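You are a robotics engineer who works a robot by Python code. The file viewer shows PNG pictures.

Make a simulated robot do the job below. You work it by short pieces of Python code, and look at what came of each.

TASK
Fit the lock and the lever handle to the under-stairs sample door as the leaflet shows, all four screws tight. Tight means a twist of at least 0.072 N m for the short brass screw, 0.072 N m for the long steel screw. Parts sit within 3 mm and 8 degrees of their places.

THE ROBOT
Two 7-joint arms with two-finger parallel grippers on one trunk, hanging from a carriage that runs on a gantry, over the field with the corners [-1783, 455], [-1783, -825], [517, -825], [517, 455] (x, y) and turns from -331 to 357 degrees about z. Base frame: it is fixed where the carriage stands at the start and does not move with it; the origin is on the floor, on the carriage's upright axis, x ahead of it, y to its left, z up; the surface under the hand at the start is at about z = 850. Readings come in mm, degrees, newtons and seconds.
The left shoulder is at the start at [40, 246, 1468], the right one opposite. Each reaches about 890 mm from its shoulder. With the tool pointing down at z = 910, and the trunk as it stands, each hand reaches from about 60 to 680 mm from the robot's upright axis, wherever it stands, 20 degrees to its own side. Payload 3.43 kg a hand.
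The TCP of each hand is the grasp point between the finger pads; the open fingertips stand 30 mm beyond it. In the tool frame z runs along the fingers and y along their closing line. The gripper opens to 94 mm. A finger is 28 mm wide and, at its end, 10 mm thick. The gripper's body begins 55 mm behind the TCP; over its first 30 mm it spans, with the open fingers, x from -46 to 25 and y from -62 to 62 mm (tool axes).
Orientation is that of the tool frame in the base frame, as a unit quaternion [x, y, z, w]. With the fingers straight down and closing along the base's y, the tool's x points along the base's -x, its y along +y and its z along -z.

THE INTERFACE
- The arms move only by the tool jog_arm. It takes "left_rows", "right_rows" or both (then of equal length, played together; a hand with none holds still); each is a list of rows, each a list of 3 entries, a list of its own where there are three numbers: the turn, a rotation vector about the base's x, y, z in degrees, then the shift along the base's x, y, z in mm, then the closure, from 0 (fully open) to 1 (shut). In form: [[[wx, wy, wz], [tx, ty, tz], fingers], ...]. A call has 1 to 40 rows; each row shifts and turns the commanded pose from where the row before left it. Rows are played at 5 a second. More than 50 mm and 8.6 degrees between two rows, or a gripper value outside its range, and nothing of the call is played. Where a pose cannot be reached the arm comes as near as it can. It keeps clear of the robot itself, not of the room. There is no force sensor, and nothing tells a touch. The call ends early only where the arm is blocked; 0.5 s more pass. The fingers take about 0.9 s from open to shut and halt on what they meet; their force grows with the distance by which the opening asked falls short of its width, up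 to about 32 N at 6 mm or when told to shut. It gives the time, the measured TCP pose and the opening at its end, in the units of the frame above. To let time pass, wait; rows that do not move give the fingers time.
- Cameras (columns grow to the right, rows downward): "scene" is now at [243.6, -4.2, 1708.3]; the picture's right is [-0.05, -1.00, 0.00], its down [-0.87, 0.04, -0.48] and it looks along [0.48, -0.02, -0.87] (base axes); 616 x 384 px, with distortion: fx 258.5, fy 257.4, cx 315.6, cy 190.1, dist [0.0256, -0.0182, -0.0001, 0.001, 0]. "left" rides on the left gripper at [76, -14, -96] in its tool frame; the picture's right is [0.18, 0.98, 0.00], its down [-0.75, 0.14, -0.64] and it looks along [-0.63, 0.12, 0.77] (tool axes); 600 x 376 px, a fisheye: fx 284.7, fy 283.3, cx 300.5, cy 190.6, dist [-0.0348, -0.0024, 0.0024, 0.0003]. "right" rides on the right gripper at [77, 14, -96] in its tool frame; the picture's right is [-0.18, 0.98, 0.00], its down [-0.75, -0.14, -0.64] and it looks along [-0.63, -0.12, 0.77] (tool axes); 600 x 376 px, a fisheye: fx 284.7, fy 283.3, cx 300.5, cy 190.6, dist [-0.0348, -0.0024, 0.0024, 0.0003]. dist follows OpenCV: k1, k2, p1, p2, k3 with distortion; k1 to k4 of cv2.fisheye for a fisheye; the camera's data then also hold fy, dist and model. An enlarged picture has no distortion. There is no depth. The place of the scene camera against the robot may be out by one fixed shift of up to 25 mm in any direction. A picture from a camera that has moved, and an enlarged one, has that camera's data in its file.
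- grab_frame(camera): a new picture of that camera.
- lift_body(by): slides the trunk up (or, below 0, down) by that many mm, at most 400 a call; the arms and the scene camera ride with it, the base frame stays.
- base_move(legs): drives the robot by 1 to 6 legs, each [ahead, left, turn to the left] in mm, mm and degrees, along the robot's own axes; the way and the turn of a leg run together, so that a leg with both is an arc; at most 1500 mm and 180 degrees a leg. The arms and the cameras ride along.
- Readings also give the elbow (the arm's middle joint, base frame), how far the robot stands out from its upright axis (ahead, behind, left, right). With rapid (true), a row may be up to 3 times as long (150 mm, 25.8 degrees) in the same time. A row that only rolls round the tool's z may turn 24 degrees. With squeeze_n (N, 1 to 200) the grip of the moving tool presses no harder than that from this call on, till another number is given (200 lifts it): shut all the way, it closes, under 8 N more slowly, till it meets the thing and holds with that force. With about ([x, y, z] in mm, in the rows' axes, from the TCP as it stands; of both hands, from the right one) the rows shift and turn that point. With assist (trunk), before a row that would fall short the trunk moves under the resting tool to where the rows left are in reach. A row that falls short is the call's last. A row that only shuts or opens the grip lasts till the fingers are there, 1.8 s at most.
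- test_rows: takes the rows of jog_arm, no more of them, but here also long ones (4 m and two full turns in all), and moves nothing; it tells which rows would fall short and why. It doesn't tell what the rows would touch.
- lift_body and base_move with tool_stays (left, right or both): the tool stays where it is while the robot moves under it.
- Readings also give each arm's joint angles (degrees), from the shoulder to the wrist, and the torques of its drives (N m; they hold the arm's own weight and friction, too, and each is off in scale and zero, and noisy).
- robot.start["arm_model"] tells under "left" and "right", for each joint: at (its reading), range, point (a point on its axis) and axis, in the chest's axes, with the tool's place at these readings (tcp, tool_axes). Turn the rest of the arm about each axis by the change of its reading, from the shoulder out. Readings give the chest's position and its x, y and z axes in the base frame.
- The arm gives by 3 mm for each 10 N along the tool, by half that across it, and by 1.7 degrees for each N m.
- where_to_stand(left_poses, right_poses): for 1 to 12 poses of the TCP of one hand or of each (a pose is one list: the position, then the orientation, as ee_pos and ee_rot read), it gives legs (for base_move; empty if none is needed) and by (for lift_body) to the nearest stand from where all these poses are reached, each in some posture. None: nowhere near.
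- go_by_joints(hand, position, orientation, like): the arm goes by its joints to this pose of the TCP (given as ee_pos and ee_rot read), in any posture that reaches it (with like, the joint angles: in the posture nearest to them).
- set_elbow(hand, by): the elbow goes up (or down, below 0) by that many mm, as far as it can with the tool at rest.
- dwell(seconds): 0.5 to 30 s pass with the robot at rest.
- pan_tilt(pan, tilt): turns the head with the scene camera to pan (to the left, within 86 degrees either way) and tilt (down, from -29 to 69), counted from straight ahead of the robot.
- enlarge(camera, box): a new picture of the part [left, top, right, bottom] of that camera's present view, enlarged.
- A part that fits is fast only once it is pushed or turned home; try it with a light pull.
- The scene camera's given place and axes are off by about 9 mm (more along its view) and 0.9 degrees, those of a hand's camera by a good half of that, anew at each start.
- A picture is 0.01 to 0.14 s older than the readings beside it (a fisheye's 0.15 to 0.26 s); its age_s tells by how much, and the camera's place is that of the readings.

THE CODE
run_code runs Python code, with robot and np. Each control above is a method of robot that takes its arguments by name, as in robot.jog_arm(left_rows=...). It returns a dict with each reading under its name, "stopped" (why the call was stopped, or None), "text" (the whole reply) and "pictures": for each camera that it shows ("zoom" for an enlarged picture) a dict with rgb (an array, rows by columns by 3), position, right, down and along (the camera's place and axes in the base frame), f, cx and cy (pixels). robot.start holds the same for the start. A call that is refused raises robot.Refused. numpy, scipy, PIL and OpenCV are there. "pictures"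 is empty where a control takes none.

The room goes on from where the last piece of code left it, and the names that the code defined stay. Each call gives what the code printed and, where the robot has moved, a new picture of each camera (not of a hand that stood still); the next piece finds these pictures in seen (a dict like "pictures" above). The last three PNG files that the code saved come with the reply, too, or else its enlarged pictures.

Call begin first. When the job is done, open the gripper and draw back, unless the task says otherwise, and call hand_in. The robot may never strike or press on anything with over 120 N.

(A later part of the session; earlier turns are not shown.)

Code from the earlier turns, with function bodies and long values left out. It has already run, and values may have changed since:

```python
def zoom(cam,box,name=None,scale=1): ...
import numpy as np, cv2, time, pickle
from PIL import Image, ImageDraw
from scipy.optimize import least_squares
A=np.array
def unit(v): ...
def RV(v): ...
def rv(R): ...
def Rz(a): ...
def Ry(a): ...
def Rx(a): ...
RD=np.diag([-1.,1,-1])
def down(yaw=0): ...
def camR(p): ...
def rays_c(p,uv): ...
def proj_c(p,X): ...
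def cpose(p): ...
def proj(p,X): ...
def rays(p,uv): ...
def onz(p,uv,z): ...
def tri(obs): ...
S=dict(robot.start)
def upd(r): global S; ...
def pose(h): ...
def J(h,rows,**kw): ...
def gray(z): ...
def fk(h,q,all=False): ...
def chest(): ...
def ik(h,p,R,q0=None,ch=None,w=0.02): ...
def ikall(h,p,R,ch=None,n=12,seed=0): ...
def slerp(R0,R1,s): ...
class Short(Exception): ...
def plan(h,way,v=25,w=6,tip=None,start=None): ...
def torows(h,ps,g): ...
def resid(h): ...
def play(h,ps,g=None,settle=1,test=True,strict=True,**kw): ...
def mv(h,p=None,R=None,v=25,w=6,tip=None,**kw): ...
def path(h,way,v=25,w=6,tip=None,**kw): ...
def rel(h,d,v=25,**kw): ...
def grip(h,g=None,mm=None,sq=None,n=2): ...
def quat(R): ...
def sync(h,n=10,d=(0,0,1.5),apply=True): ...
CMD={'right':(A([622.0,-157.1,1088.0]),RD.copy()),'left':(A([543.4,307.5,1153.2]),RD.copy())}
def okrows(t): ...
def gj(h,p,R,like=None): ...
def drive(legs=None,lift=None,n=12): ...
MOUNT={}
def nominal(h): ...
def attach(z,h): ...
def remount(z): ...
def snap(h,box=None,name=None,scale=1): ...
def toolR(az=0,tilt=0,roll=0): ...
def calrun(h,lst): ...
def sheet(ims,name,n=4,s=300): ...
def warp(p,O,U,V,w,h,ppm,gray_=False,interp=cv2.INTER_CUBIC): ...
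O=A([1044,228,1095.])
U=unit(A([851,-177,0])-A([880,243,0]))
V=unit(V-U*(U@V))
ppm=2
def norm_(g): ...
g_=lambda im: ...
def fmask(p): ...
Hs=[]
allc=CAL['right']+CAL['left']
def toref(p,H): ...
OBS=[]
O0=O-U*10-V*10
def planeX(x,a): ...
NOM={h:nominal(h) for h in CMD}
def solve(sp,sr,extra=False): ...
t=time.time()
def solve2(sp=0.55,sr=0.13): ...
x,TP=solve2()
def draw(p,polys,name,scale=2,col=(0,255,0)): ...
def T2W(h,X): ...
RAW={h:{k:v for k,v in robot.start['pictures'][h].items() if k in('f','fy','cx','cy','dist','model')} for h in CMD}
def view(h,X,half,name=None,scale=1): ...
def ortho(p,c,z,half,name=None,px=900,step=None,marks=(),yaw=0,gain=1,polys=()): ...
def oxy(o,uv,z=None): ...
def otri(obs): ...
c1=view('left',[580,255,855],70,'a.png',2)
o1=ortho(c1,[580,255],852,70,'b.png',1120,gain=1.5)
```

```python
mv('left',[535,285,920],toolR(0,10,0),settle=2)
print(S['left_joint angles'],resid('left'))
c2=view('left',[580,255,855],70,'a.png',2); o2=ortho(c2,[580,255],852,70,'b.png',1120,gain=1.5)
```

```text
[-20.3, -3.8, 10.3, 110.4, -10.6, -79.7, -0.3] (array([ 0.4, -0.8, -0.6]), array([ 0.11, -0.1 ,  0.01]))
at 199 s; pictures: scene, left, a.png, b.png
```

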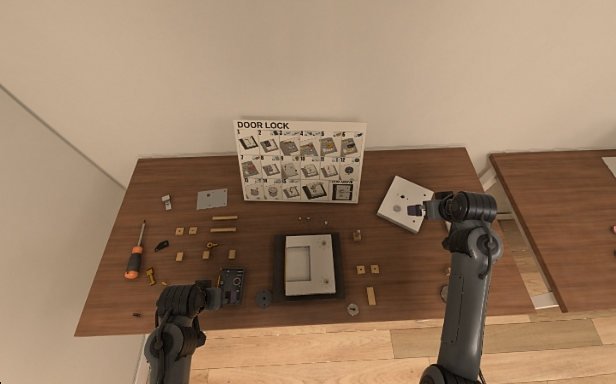

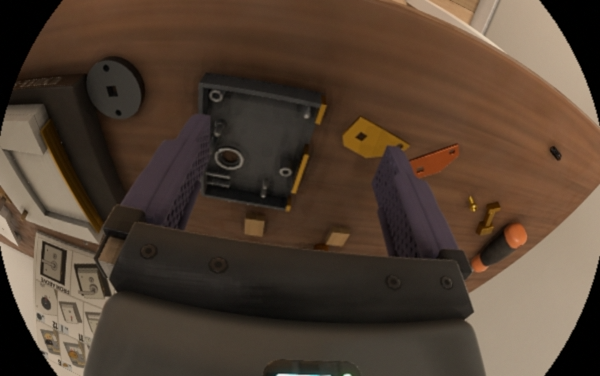

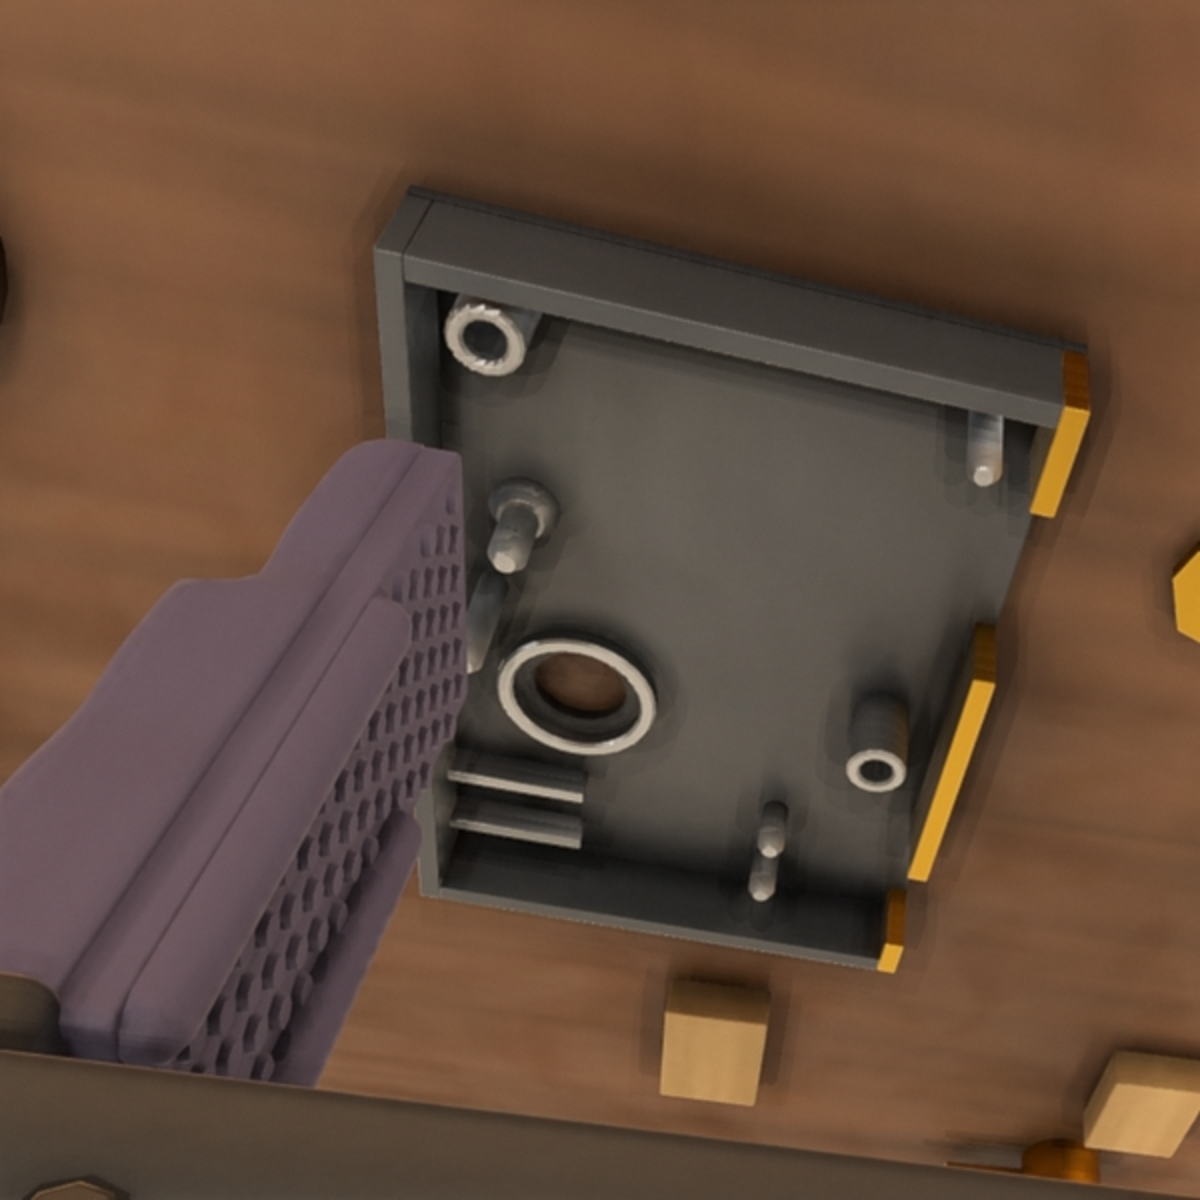

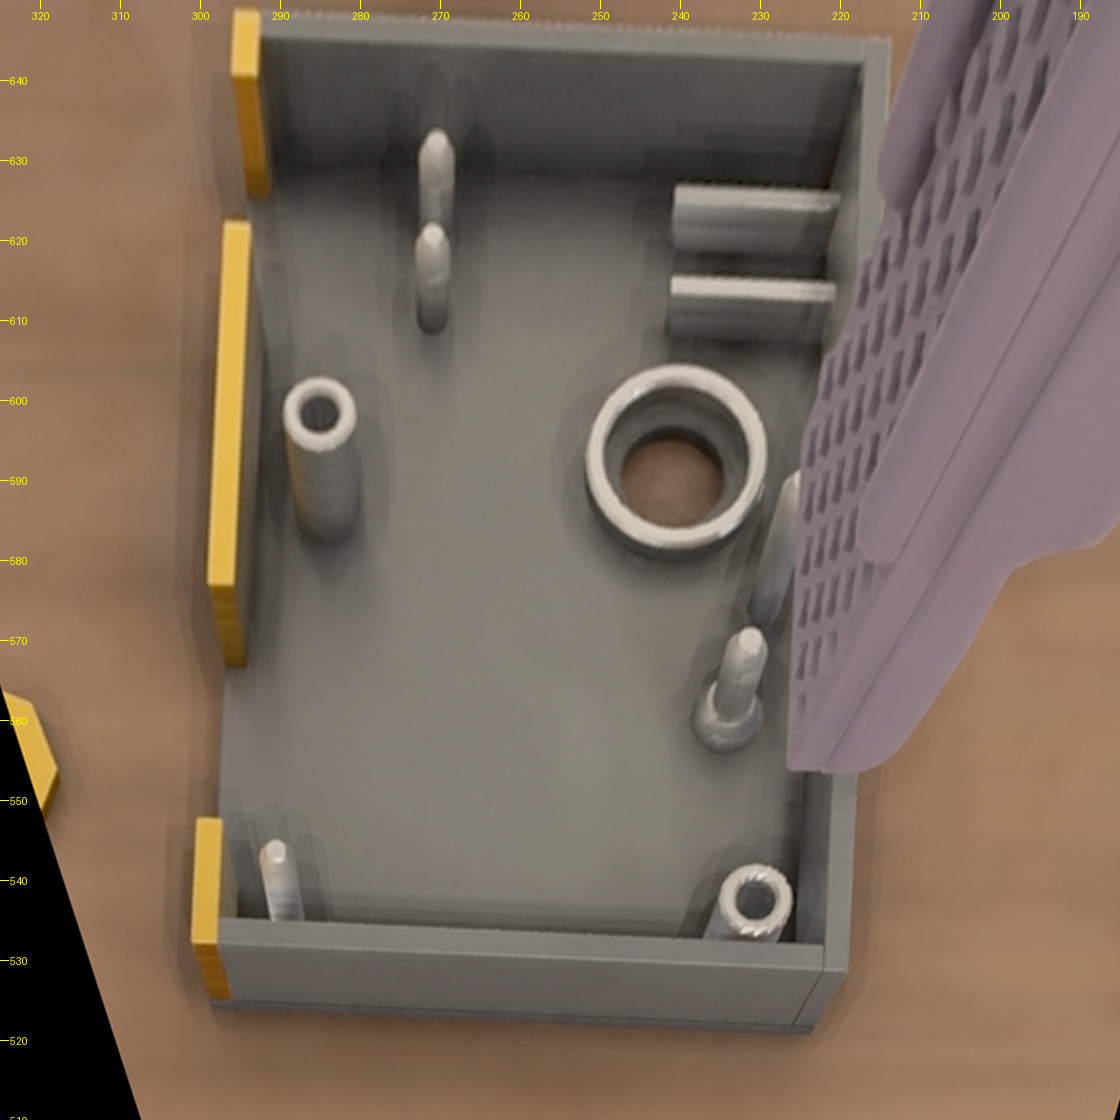

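```python
F=dict(bossA=((313,490),(320,413)),bossB=((739,966),(755,901)),ring=((673,482),(676,457)),pinL1=((430,206),(437,139)),pinL2=((427,299),(432,233)),pivot=((735,712),(750,639)),dowelFL=((265,945),(276,851)),
 cornerFL=((188,1008),(191,942)),cornerBL=((230,96),(234,10)),cornerBR=((871,127),(890,38)),f1=((227,161),(232,76)),f2=((220,304),(225,221)),f3=((204,658),(208,584)),f4=((193,887),(197,817)),rib1=((669,236),(675,193)),rib2=((665,326),(671,285)))
CF={}
for k,(a,b) in F.items():
    X,e=otri([(o1,a),(o2,b)]); CF[k]=X; print(k,X,e)
print(oxy(o2,(212,1008),850),oxy(o2,(812,1034),850))
mv('left',[600,370,930],toolR(0,0,0),settle=2)
c3=view('left',[560,365,851],65); o3=ortho(c3,[560,365],852,65,'a.png',1040)
mv('left',[630,480,930],toolR(0,0,0),settle=2)
print(S['left_joint angles'],resid('left'))
c4=view('left',[620,485,855],50,'c.png',2); o4=ortho(c4,[620,485],852,50,'b.png',1000)
```

```text
bossA [584.49 283.65 865.27] [0.26 0.26]
bossB [529.37 234.04 864.52] [0.02 0.02]
ring [588.27 241.31 856.56] [0.14 0.14]
pinL1 [618.46 270.3  863.14] [0.23 0.23]
pinL2 [607.62 270.77 863.07] [0.34 0.34]
pivot [558.78 234.7  865.25] [0.13 0.13]
dowelFL [531.81 288.26 869.28] [0.2 0.2]
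cornerFL [524.53 298.41 864.57] [0.36 0.36]
cornerBL [629.92 293.3  865.61] [0.38 0.38]
cornerBR [625.75 219.2  866.48] [0.12 0.12]
f1 [622.37 293.57 865.67] [0.33 0.33]
f2 [605.84 294.36 865.7 ] [0.32 0.32]
f3 [565.1  296.39 865.1 ] [0.34 0.34]
f4 [538.57 297.67 865.  ] [0.32 0.32]
rib1 [616.81 242.   859.4 ] [0.17 0.17]
rib2 [606.12 242.45 859.19] [0.15 0.15]
[525.1  298.84 850.  ] [521.81 222.86 850.  ]
[10.3, 6.1, 33.2, 79.1, -16.5, -91.1, -17.2] (array([ 1.4, -1. , -2.2]), array([-0.23, -0.23,  0.11]))
at 202 s; pictures: scene, left, a.png, c.png, b.png
```

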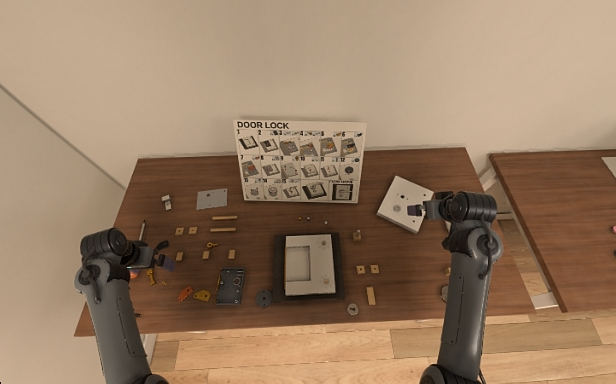

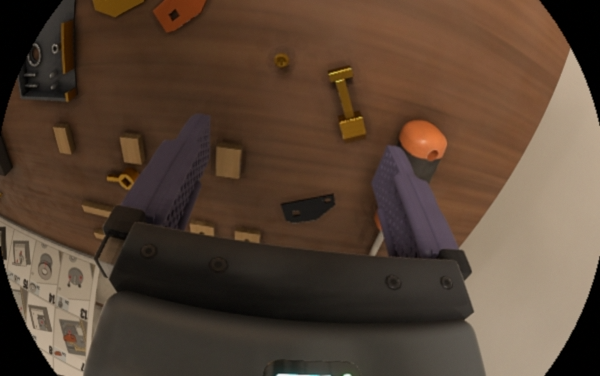

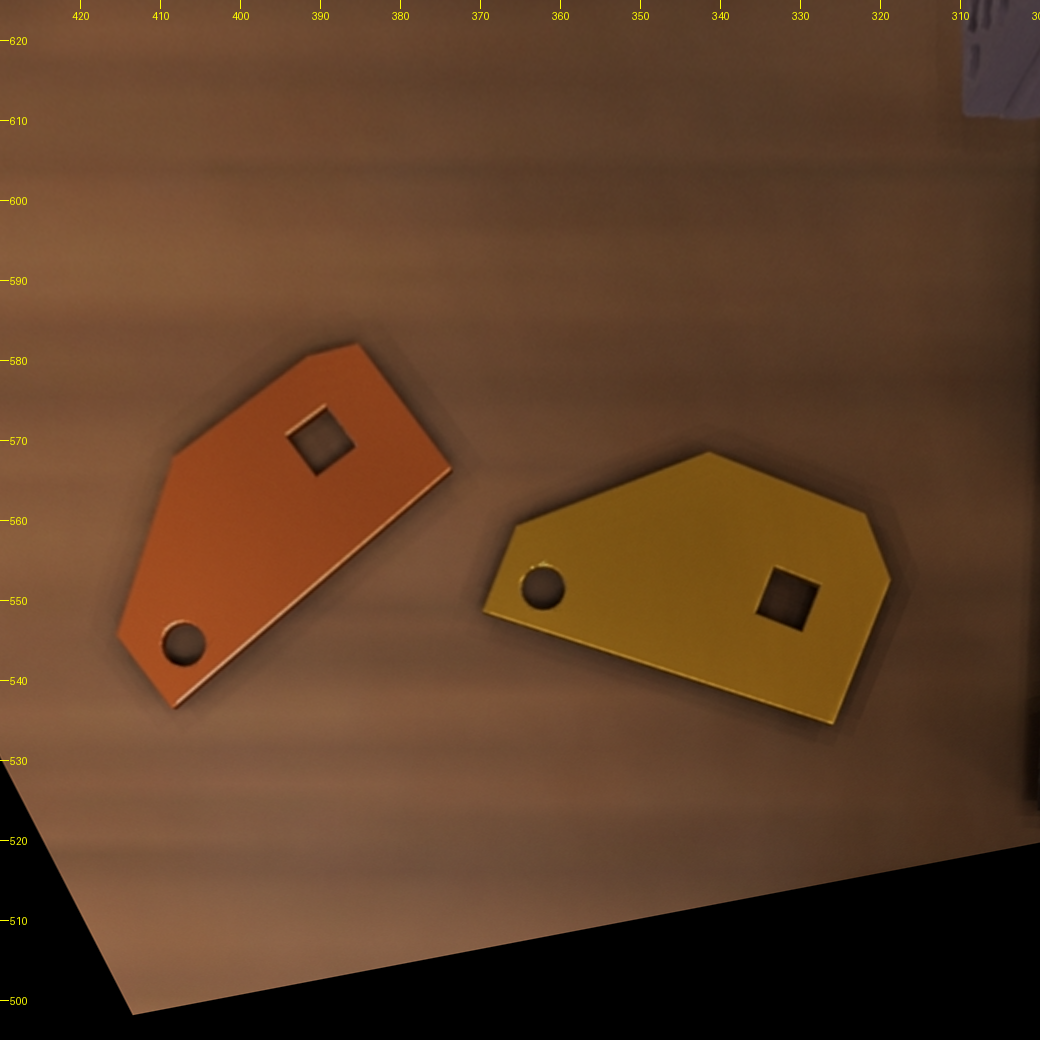

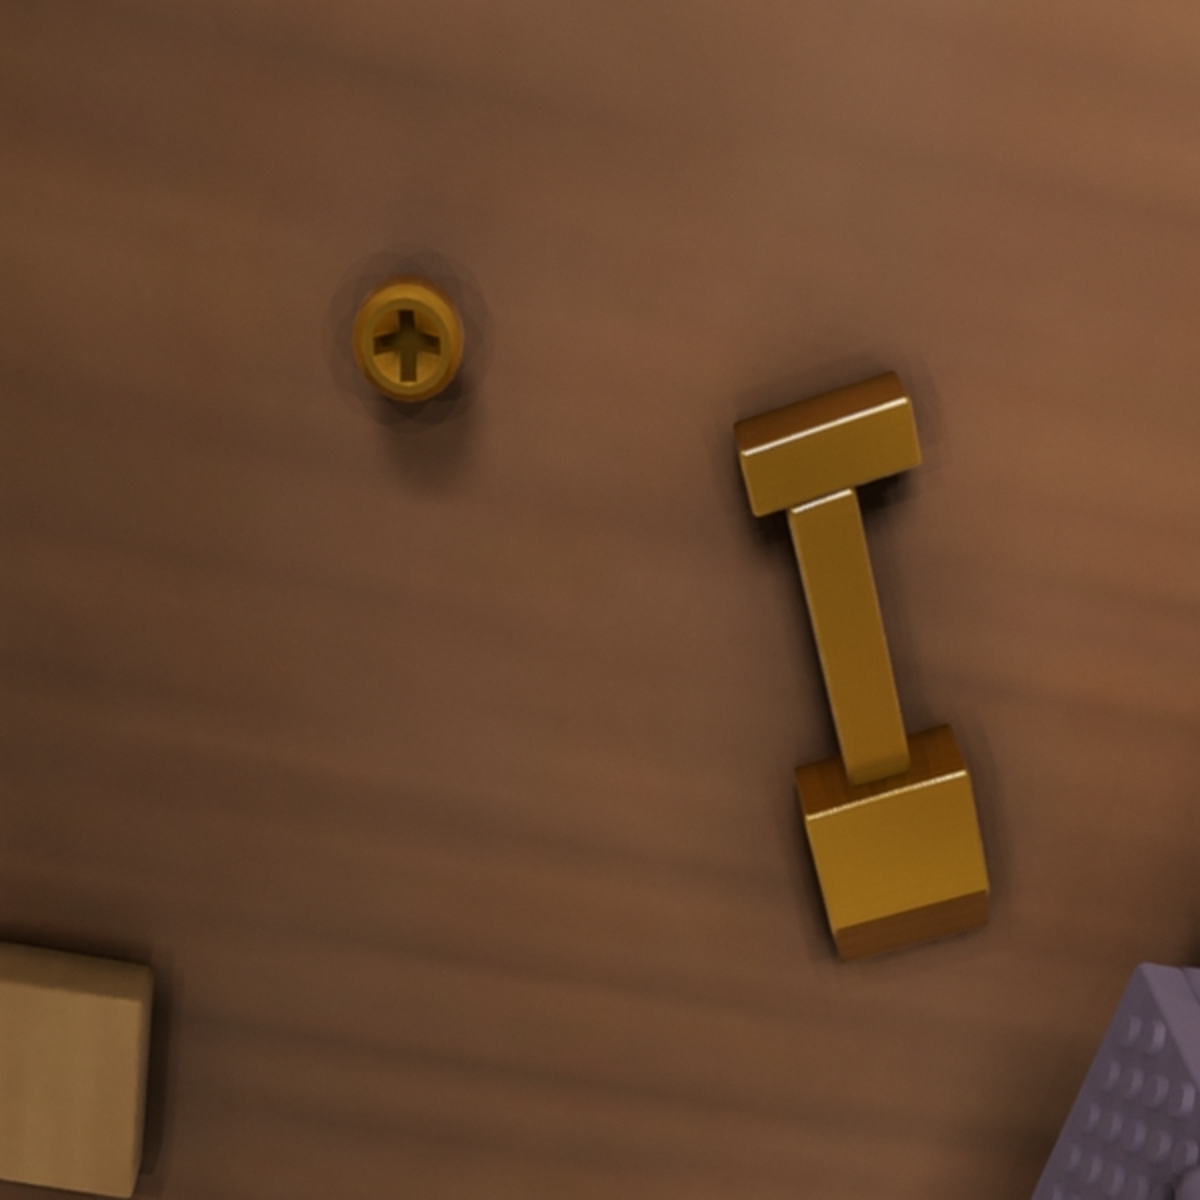

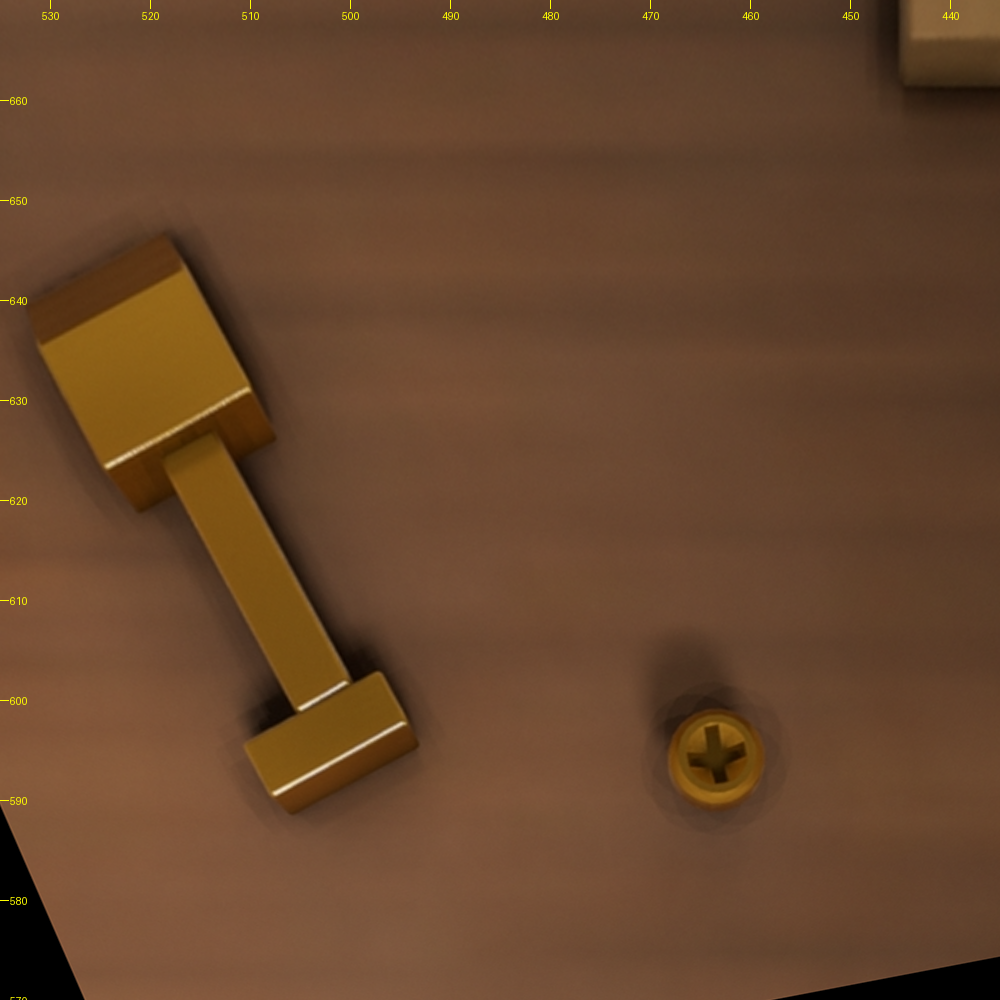

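```python
mv('left',[545,500,930],toolR(0,0,0),settle=2)
c5=view('left',[510,522,853],22); o5=ortho(c5,[510,522],853,22,None,600,gain=1.6)
c5b=view('left',[610,485,855],45); o5b=ortho(c5b,[620,485],852,50,'b.png',1000)
mv('left',[760,500,930],toolR(0,10,0),settle=2)
c6=view('left',[730,490,851],40); o6=ortho(c6,[730,490],852,40,None,600,gain=1.6)
sheet([o5,o6],'a.png',2,600)
c7=view('left',[730,570,860],120); o7=ortho(c7,[730,560],864,120,'c.png',1000)
print(S['left_joint angles'],resid('left'))
```

```text
[28.7, 13.9, 26.7, 50.8, -11.9, -73.6, -18.3] (array([ 1.9,  0.7, -0.8]), array([-0.11,  0.36, -0.01]))
at 205 s; pictures: scene, left, b.png, a.png, c.png
```

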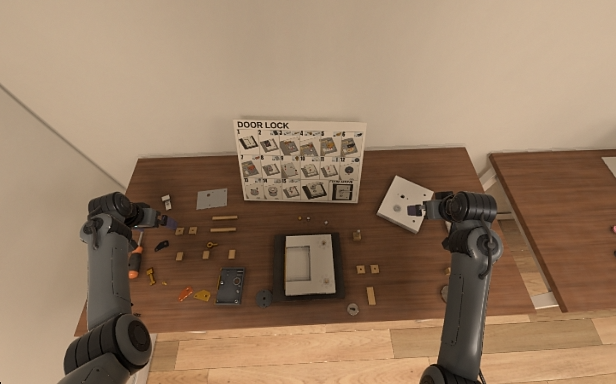

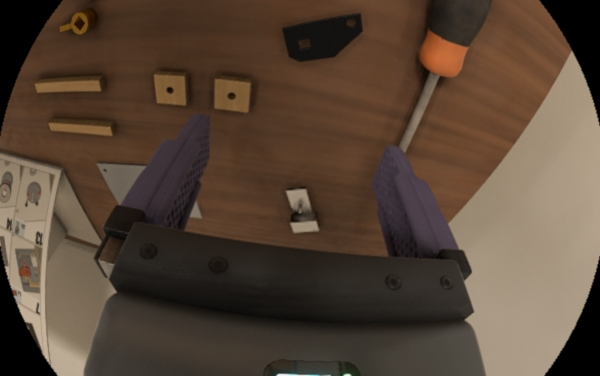

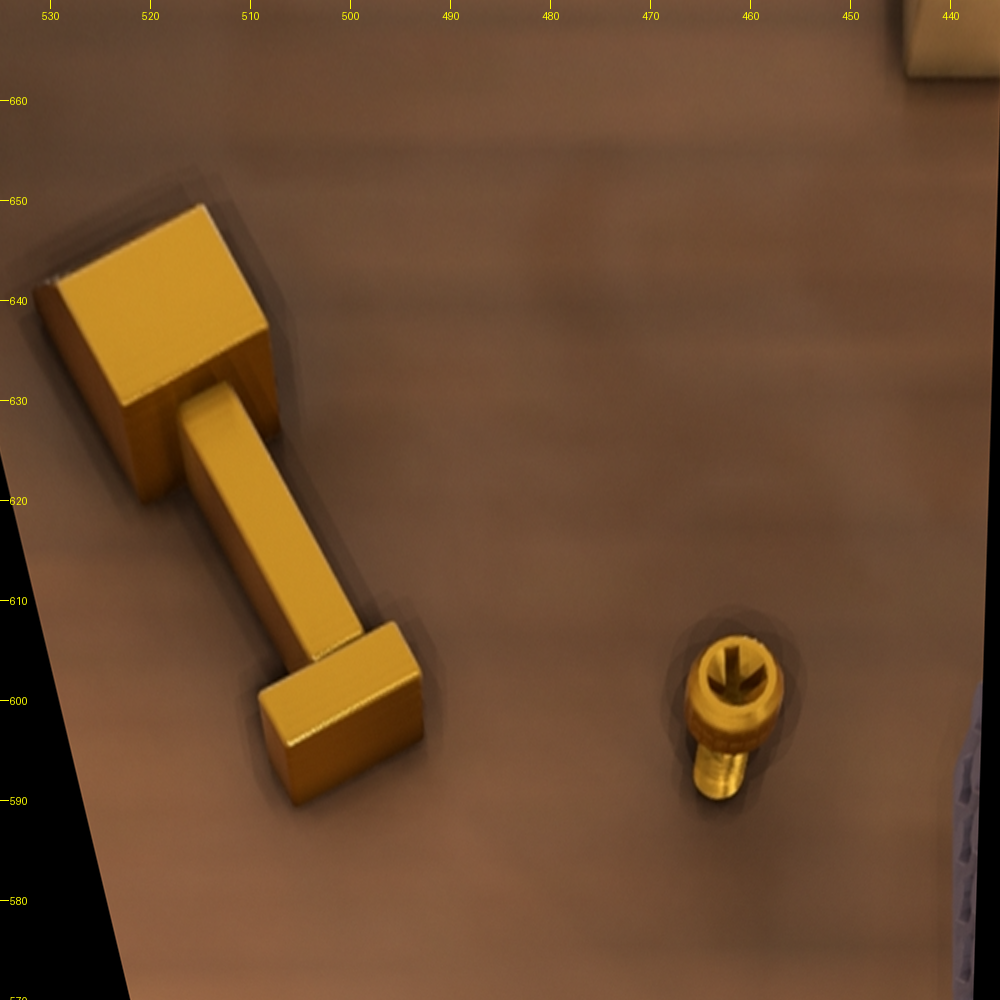

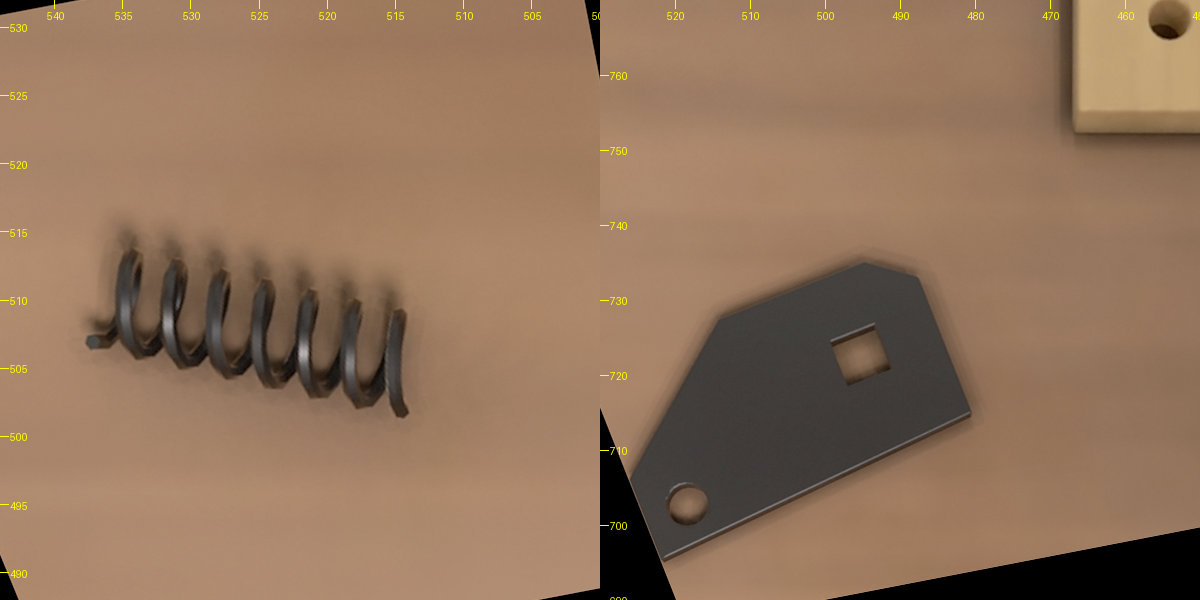

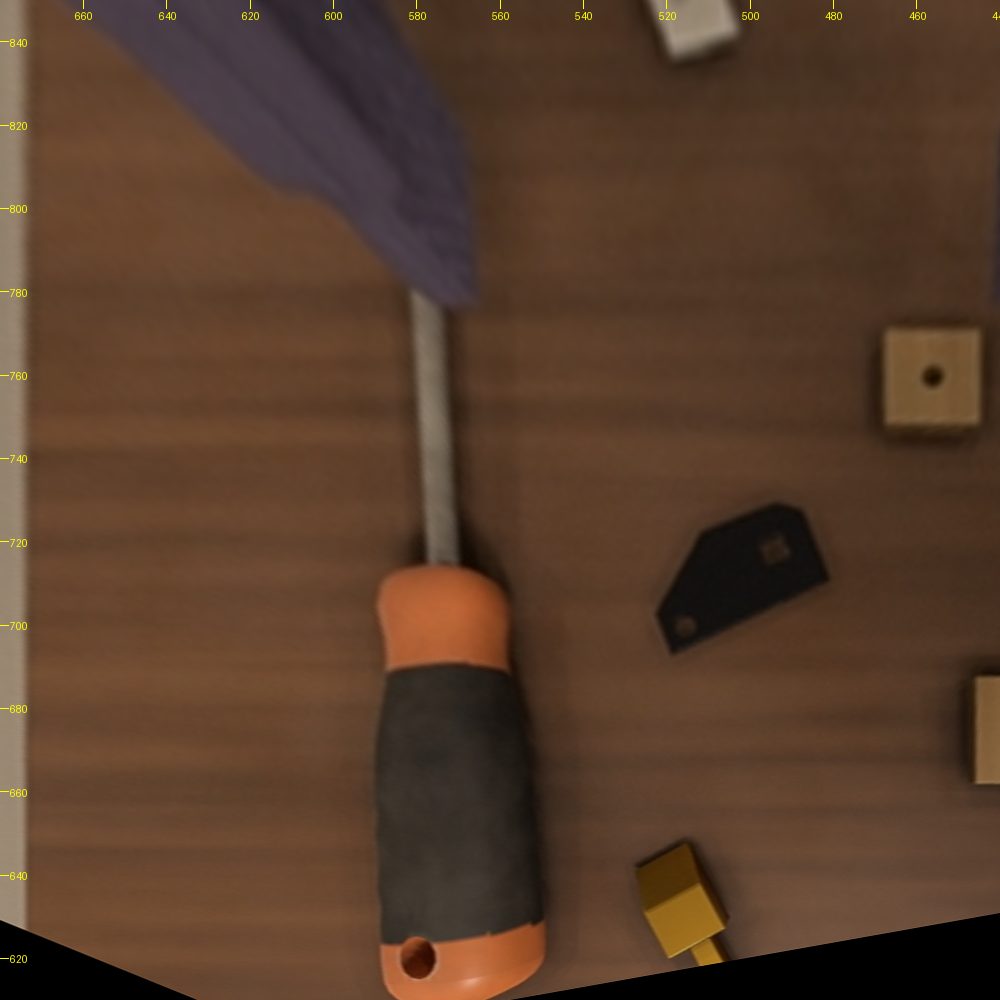

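```python
mv('left',[850,500,945],toolR(15,25,-15),settle=2); print(S['left_joint angles'],resid('left'))
c8=view('left',[875,520,855],40); o8=ortho(c8,[875,520],853,40,None,600)
c9=view('left',[800,580,855],30); o9=ortho(c9,[800,580],855,30,None,600)
mv('left',[860,360,935],toolR(0,20,0),settle=2); print(S['left_joint angles'],resid('left'))
c10=view('left',[880,360,851],60); o10=ortho(c10,[880,360],851.5,65,'b.png',1040)
c8b=view('left',[875,520,855],40); o8b=ortho(c8b,[875,520],853,40,None,600)
mv('left',[750,340,925],toolR(0,0,0),settle=2); print(S['left_joint angles'],resid('left'))
c11=view('left',[715,330,855],25); o11=ortho(c11,[715,330],855,25,None,600)
sheet([o8,o9,o8b,o11],'a.png',2,600)
```

```text
[39.5, 11.5, 26.9, 36.5, 4.4, -52.4, -3.5] (array([ 1.2, -1. , -0.8]), array([-0.16,  0.37,  0.25]))
[35.9, 5.1, 13.7, 43.0, -2.0, -59.8, -12.6] (array([ 1.2, -0.5,  0.1]), array([-0.15,  0.19,  0.21]))
[23.6, 4.0, 9.6, 62.1, 0.4, -86.1, -10.6] (array([ 0.4, -0.9, -1.3]), array([-0.23,  0.  ,  0.23]))
at 210 s; pictures: scene, left, b.png, a.png
```

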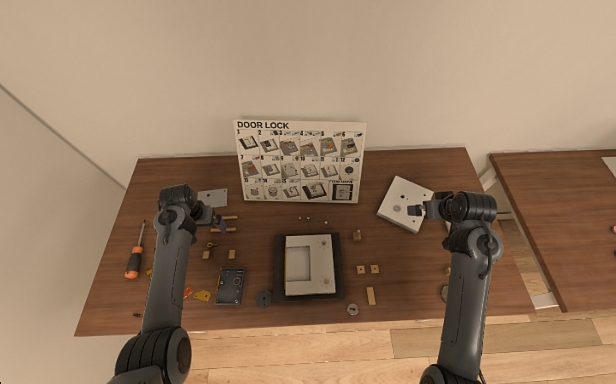

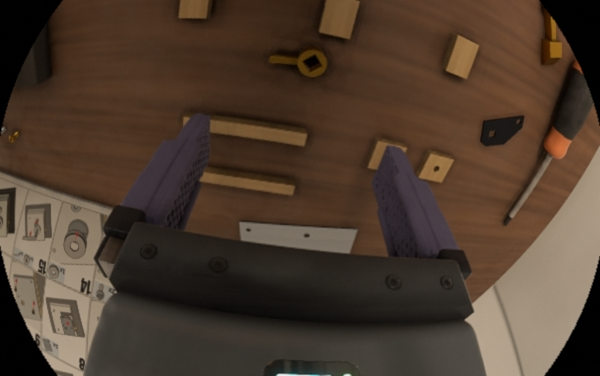

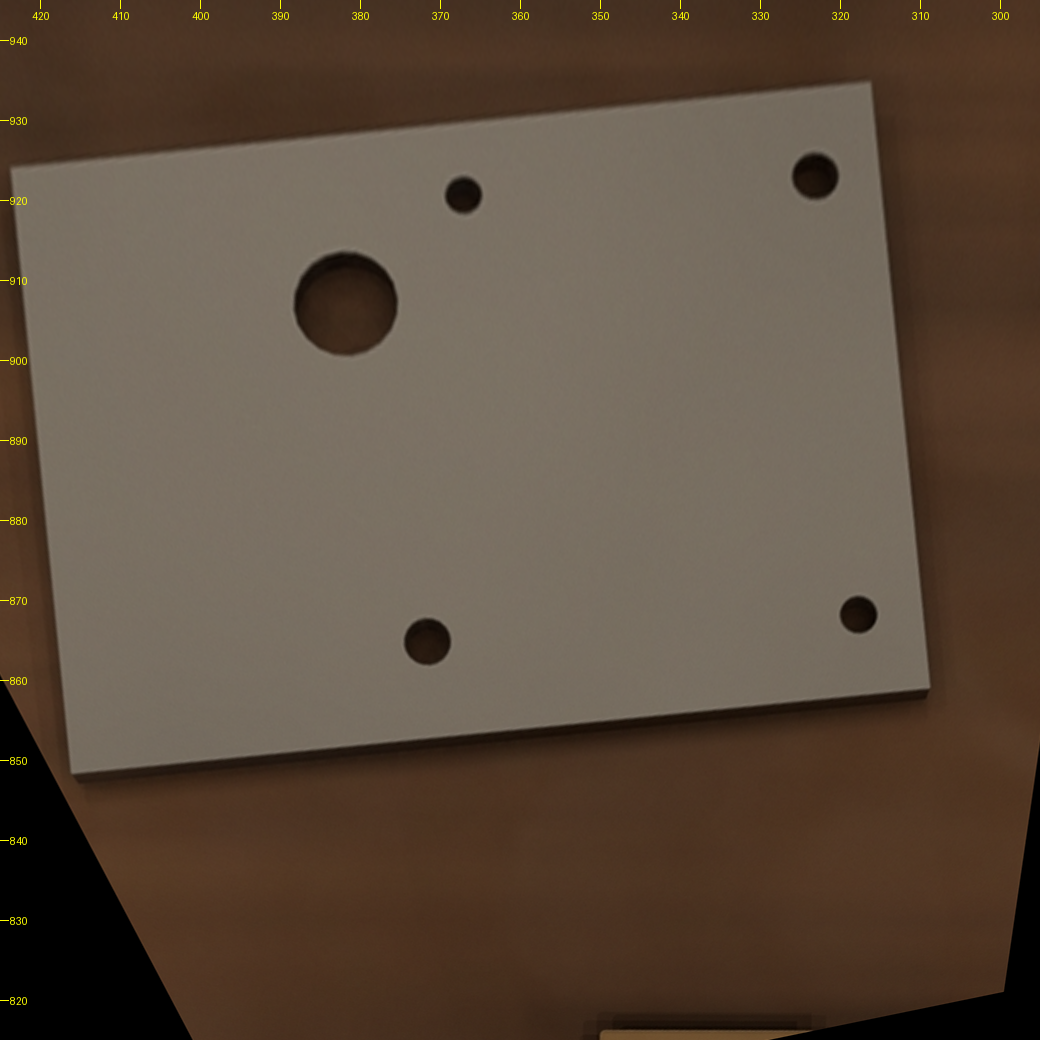

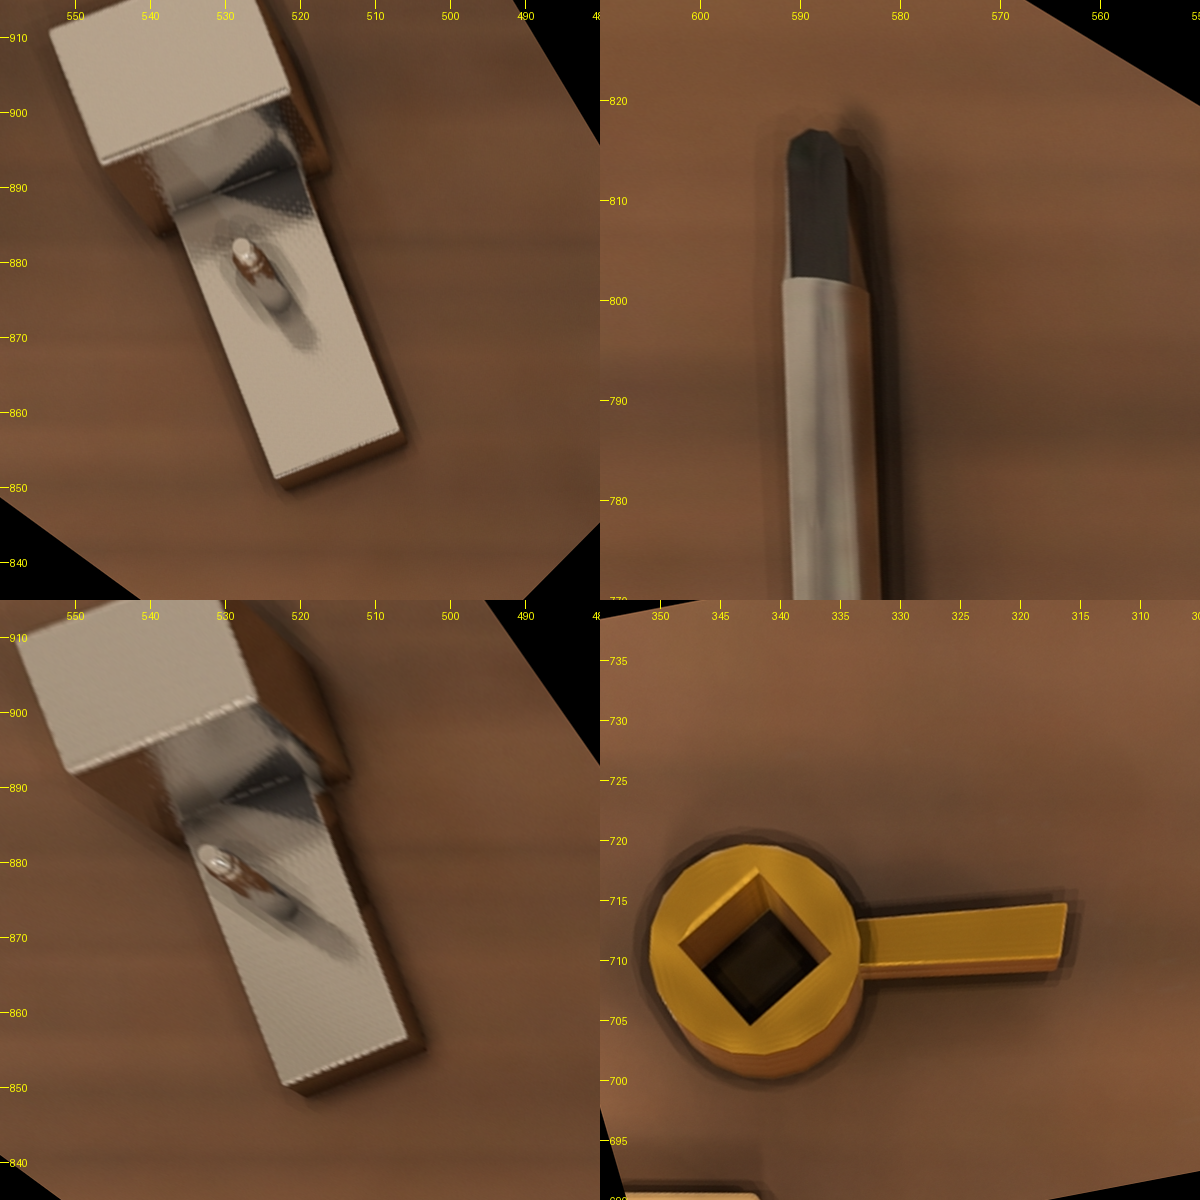

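```python
mv('left',[720,200,975],RD)
mv('left',[670,45,975],RD,settle=2); print(S['left_joint angles'],resid('left'))
d1=view('left',[630,20,880],100,'c.png',1.7); od1=ortho(d1,[630,15],880,100,'a.png',1200)
mv('left',[570,20,965],toolR(0,10,0),settle=2); print(S['left_joint angles'],resid('left'))
d2=view('left',[630,20,880],100); od2=ortho(d2,[630,15],880,100,'b.png',1200)
```

```text
[14.2, -5.8, -27.1, 82.0, 12.4, -97.4, 15.5] (array([ 0.4,  1. , -0.8]), array([-0.23,  0.  ,  0.23]))
[3.6, 7.1, -46.7, 100.4, 18.6, -90.9, 28.8] (array([ 3.7, -0.5, -1.6]), array([-0.13,  0.02,  0.22]))
at 215 s; pictures: scene, left, c.png, a.png, b.png
```

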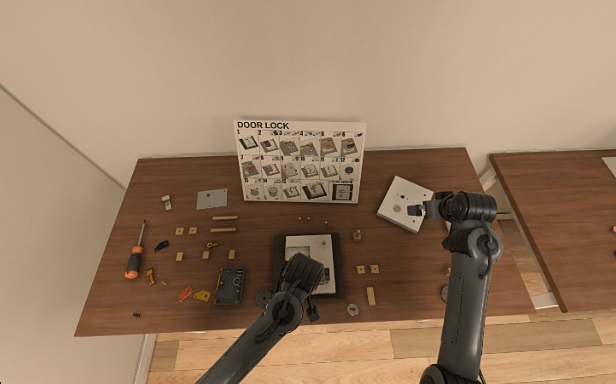

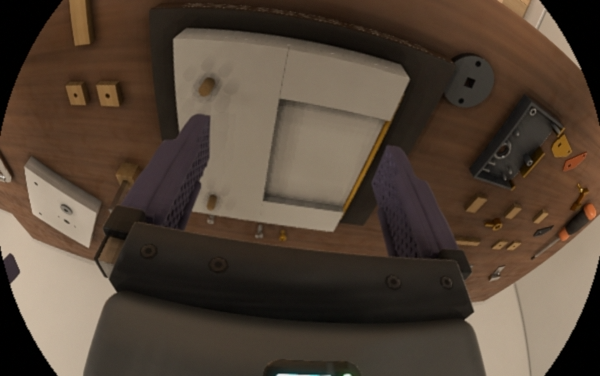

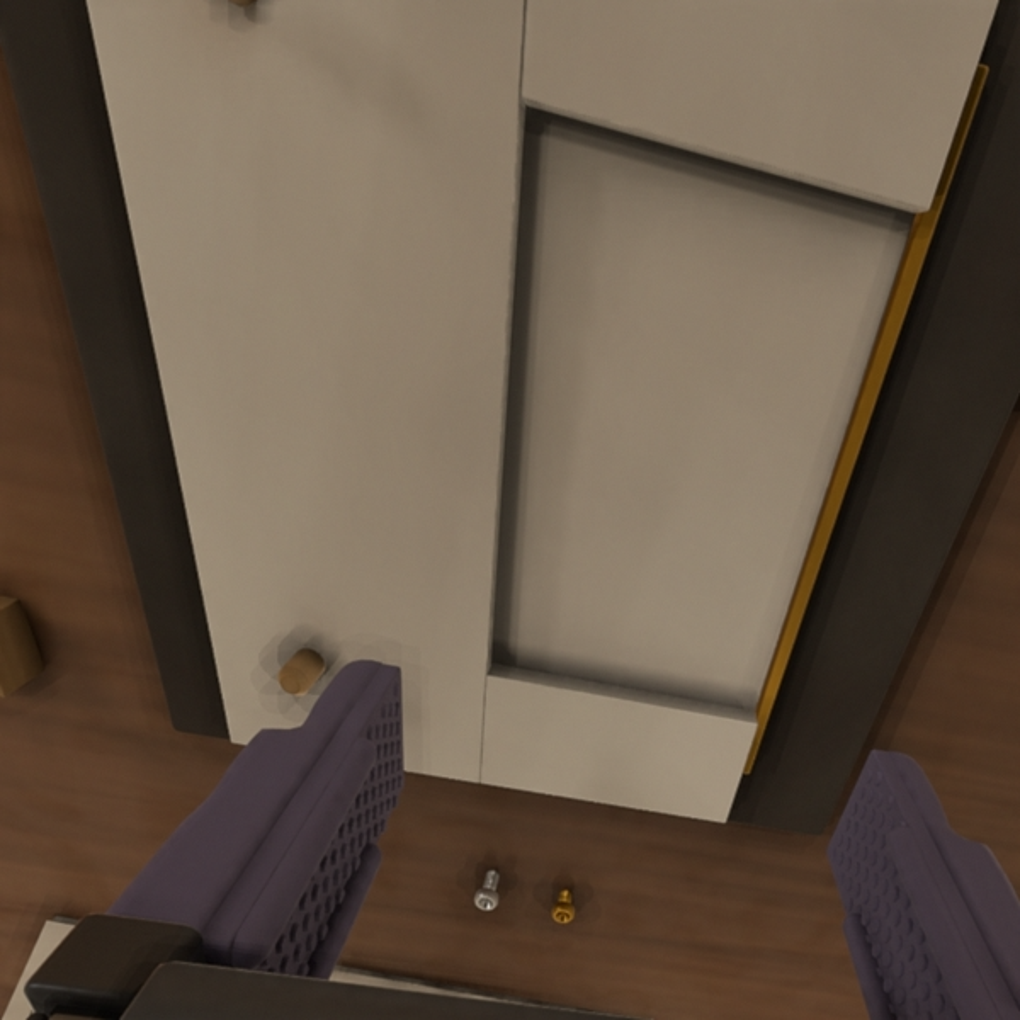

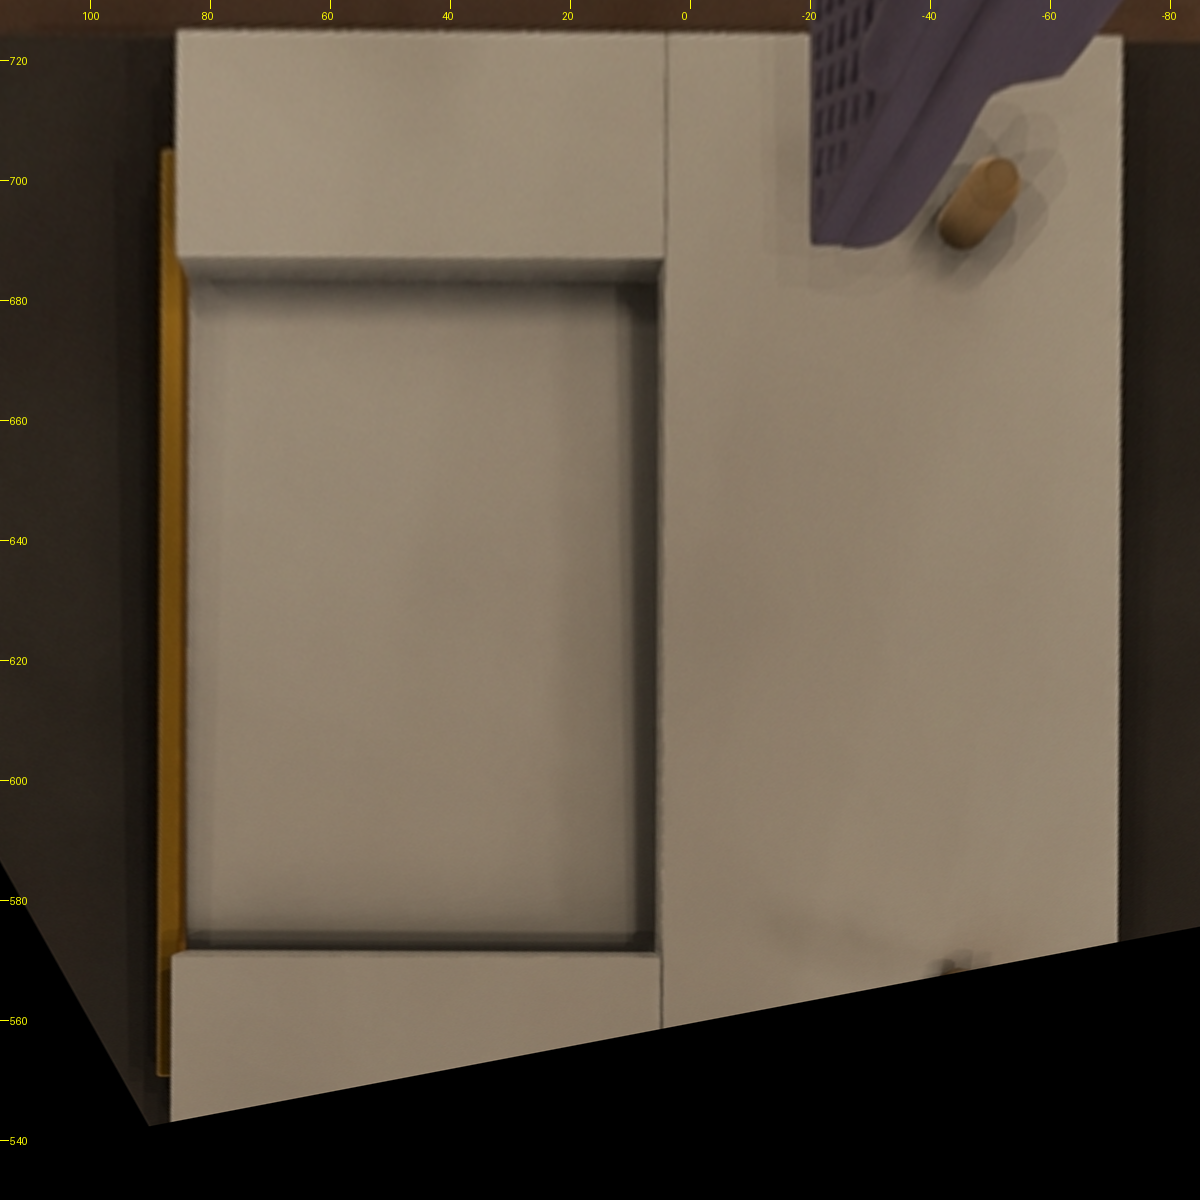

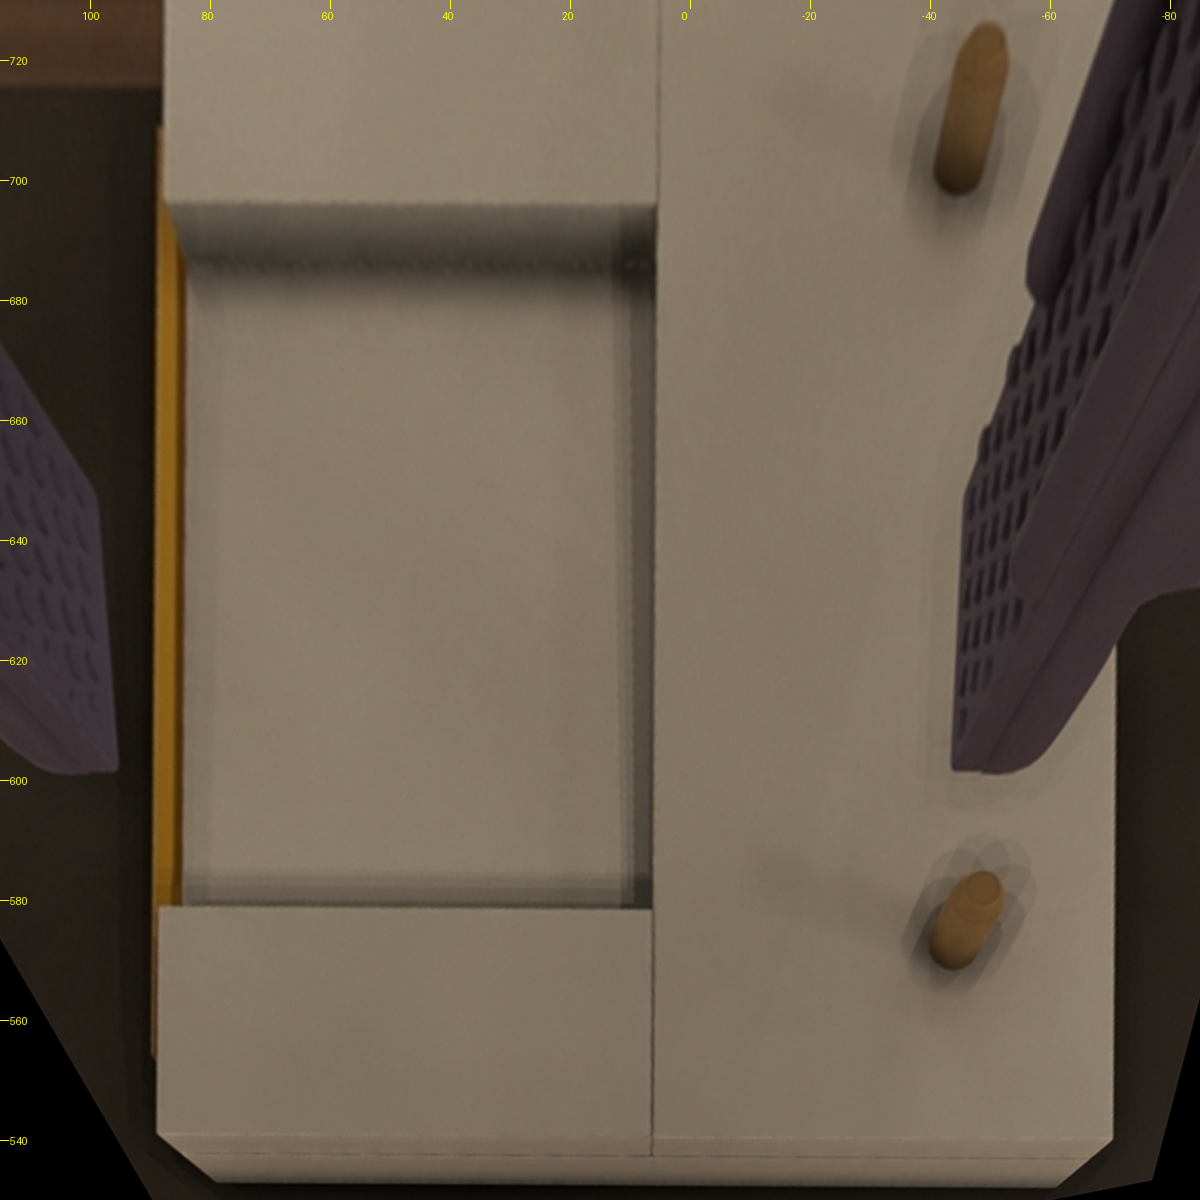

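```python
print(sync('left',8,apply=False))
F=dict(pBL=((178,257),(165,203)),pBR=((664,259),(657,205)),pFL=((171,955),(158,906)),pFR=((660,956),(653,909)),floorBR=((657,281),(656,263)),dowelB=((998,175),(988,38)),brassB=((161,150),(158,128)),brassF=((157,1075),(151,1057)))
for k,(a,b) in F.items(): print(k,*otri([(od1,a),(od2,b)]))
mv('left',[600,20,965],toolR(0,10,0),settle=2); print(S['left_joint angles'],sync('left',8,apply=False))
d3=view('left',[630,20,880],100); od3=ortho(d3,[630,15],893,100,'b.png',1200)
```

```text
(array([ 1.94,  0.06, -0.7 ]), array([-0.23,  0.02,  0.11]), array([0.55, 0.35, 0.74]), array([0.03, 0.  , 0.04]))
pBL [681.69  82.3  891.09] [0.03 0.03]
pBR [681.47   5.77 890.97] [0.15 0.15]
pFL [572.02  83.3  891.36] [0.06 0.06]
pFR [571.82   6.39 890.87] [0.14 0.14]
floorBR [681.44   5.86 883.74] [0.16 0.16]
dowelB [686.88 -40.95 904.93] [0.31 0.31]
brassB [702.35  86.67 884.58] [0.19 0.19]
brassF [551.74  87.59 884.51] [0.06 0.06]
[5.8, 3.8, -43.0, 96.0, 17.1, -90.5, 26.3] (array([ 1.65, -0.09, -0.8 ]), array([-0.13,  0.03,  0.22]), array([0.73, 0.91, 0.76]), array([0.  , 0.04, 0.  ]))
at 225 s; pictures: scene, left, b.png
```

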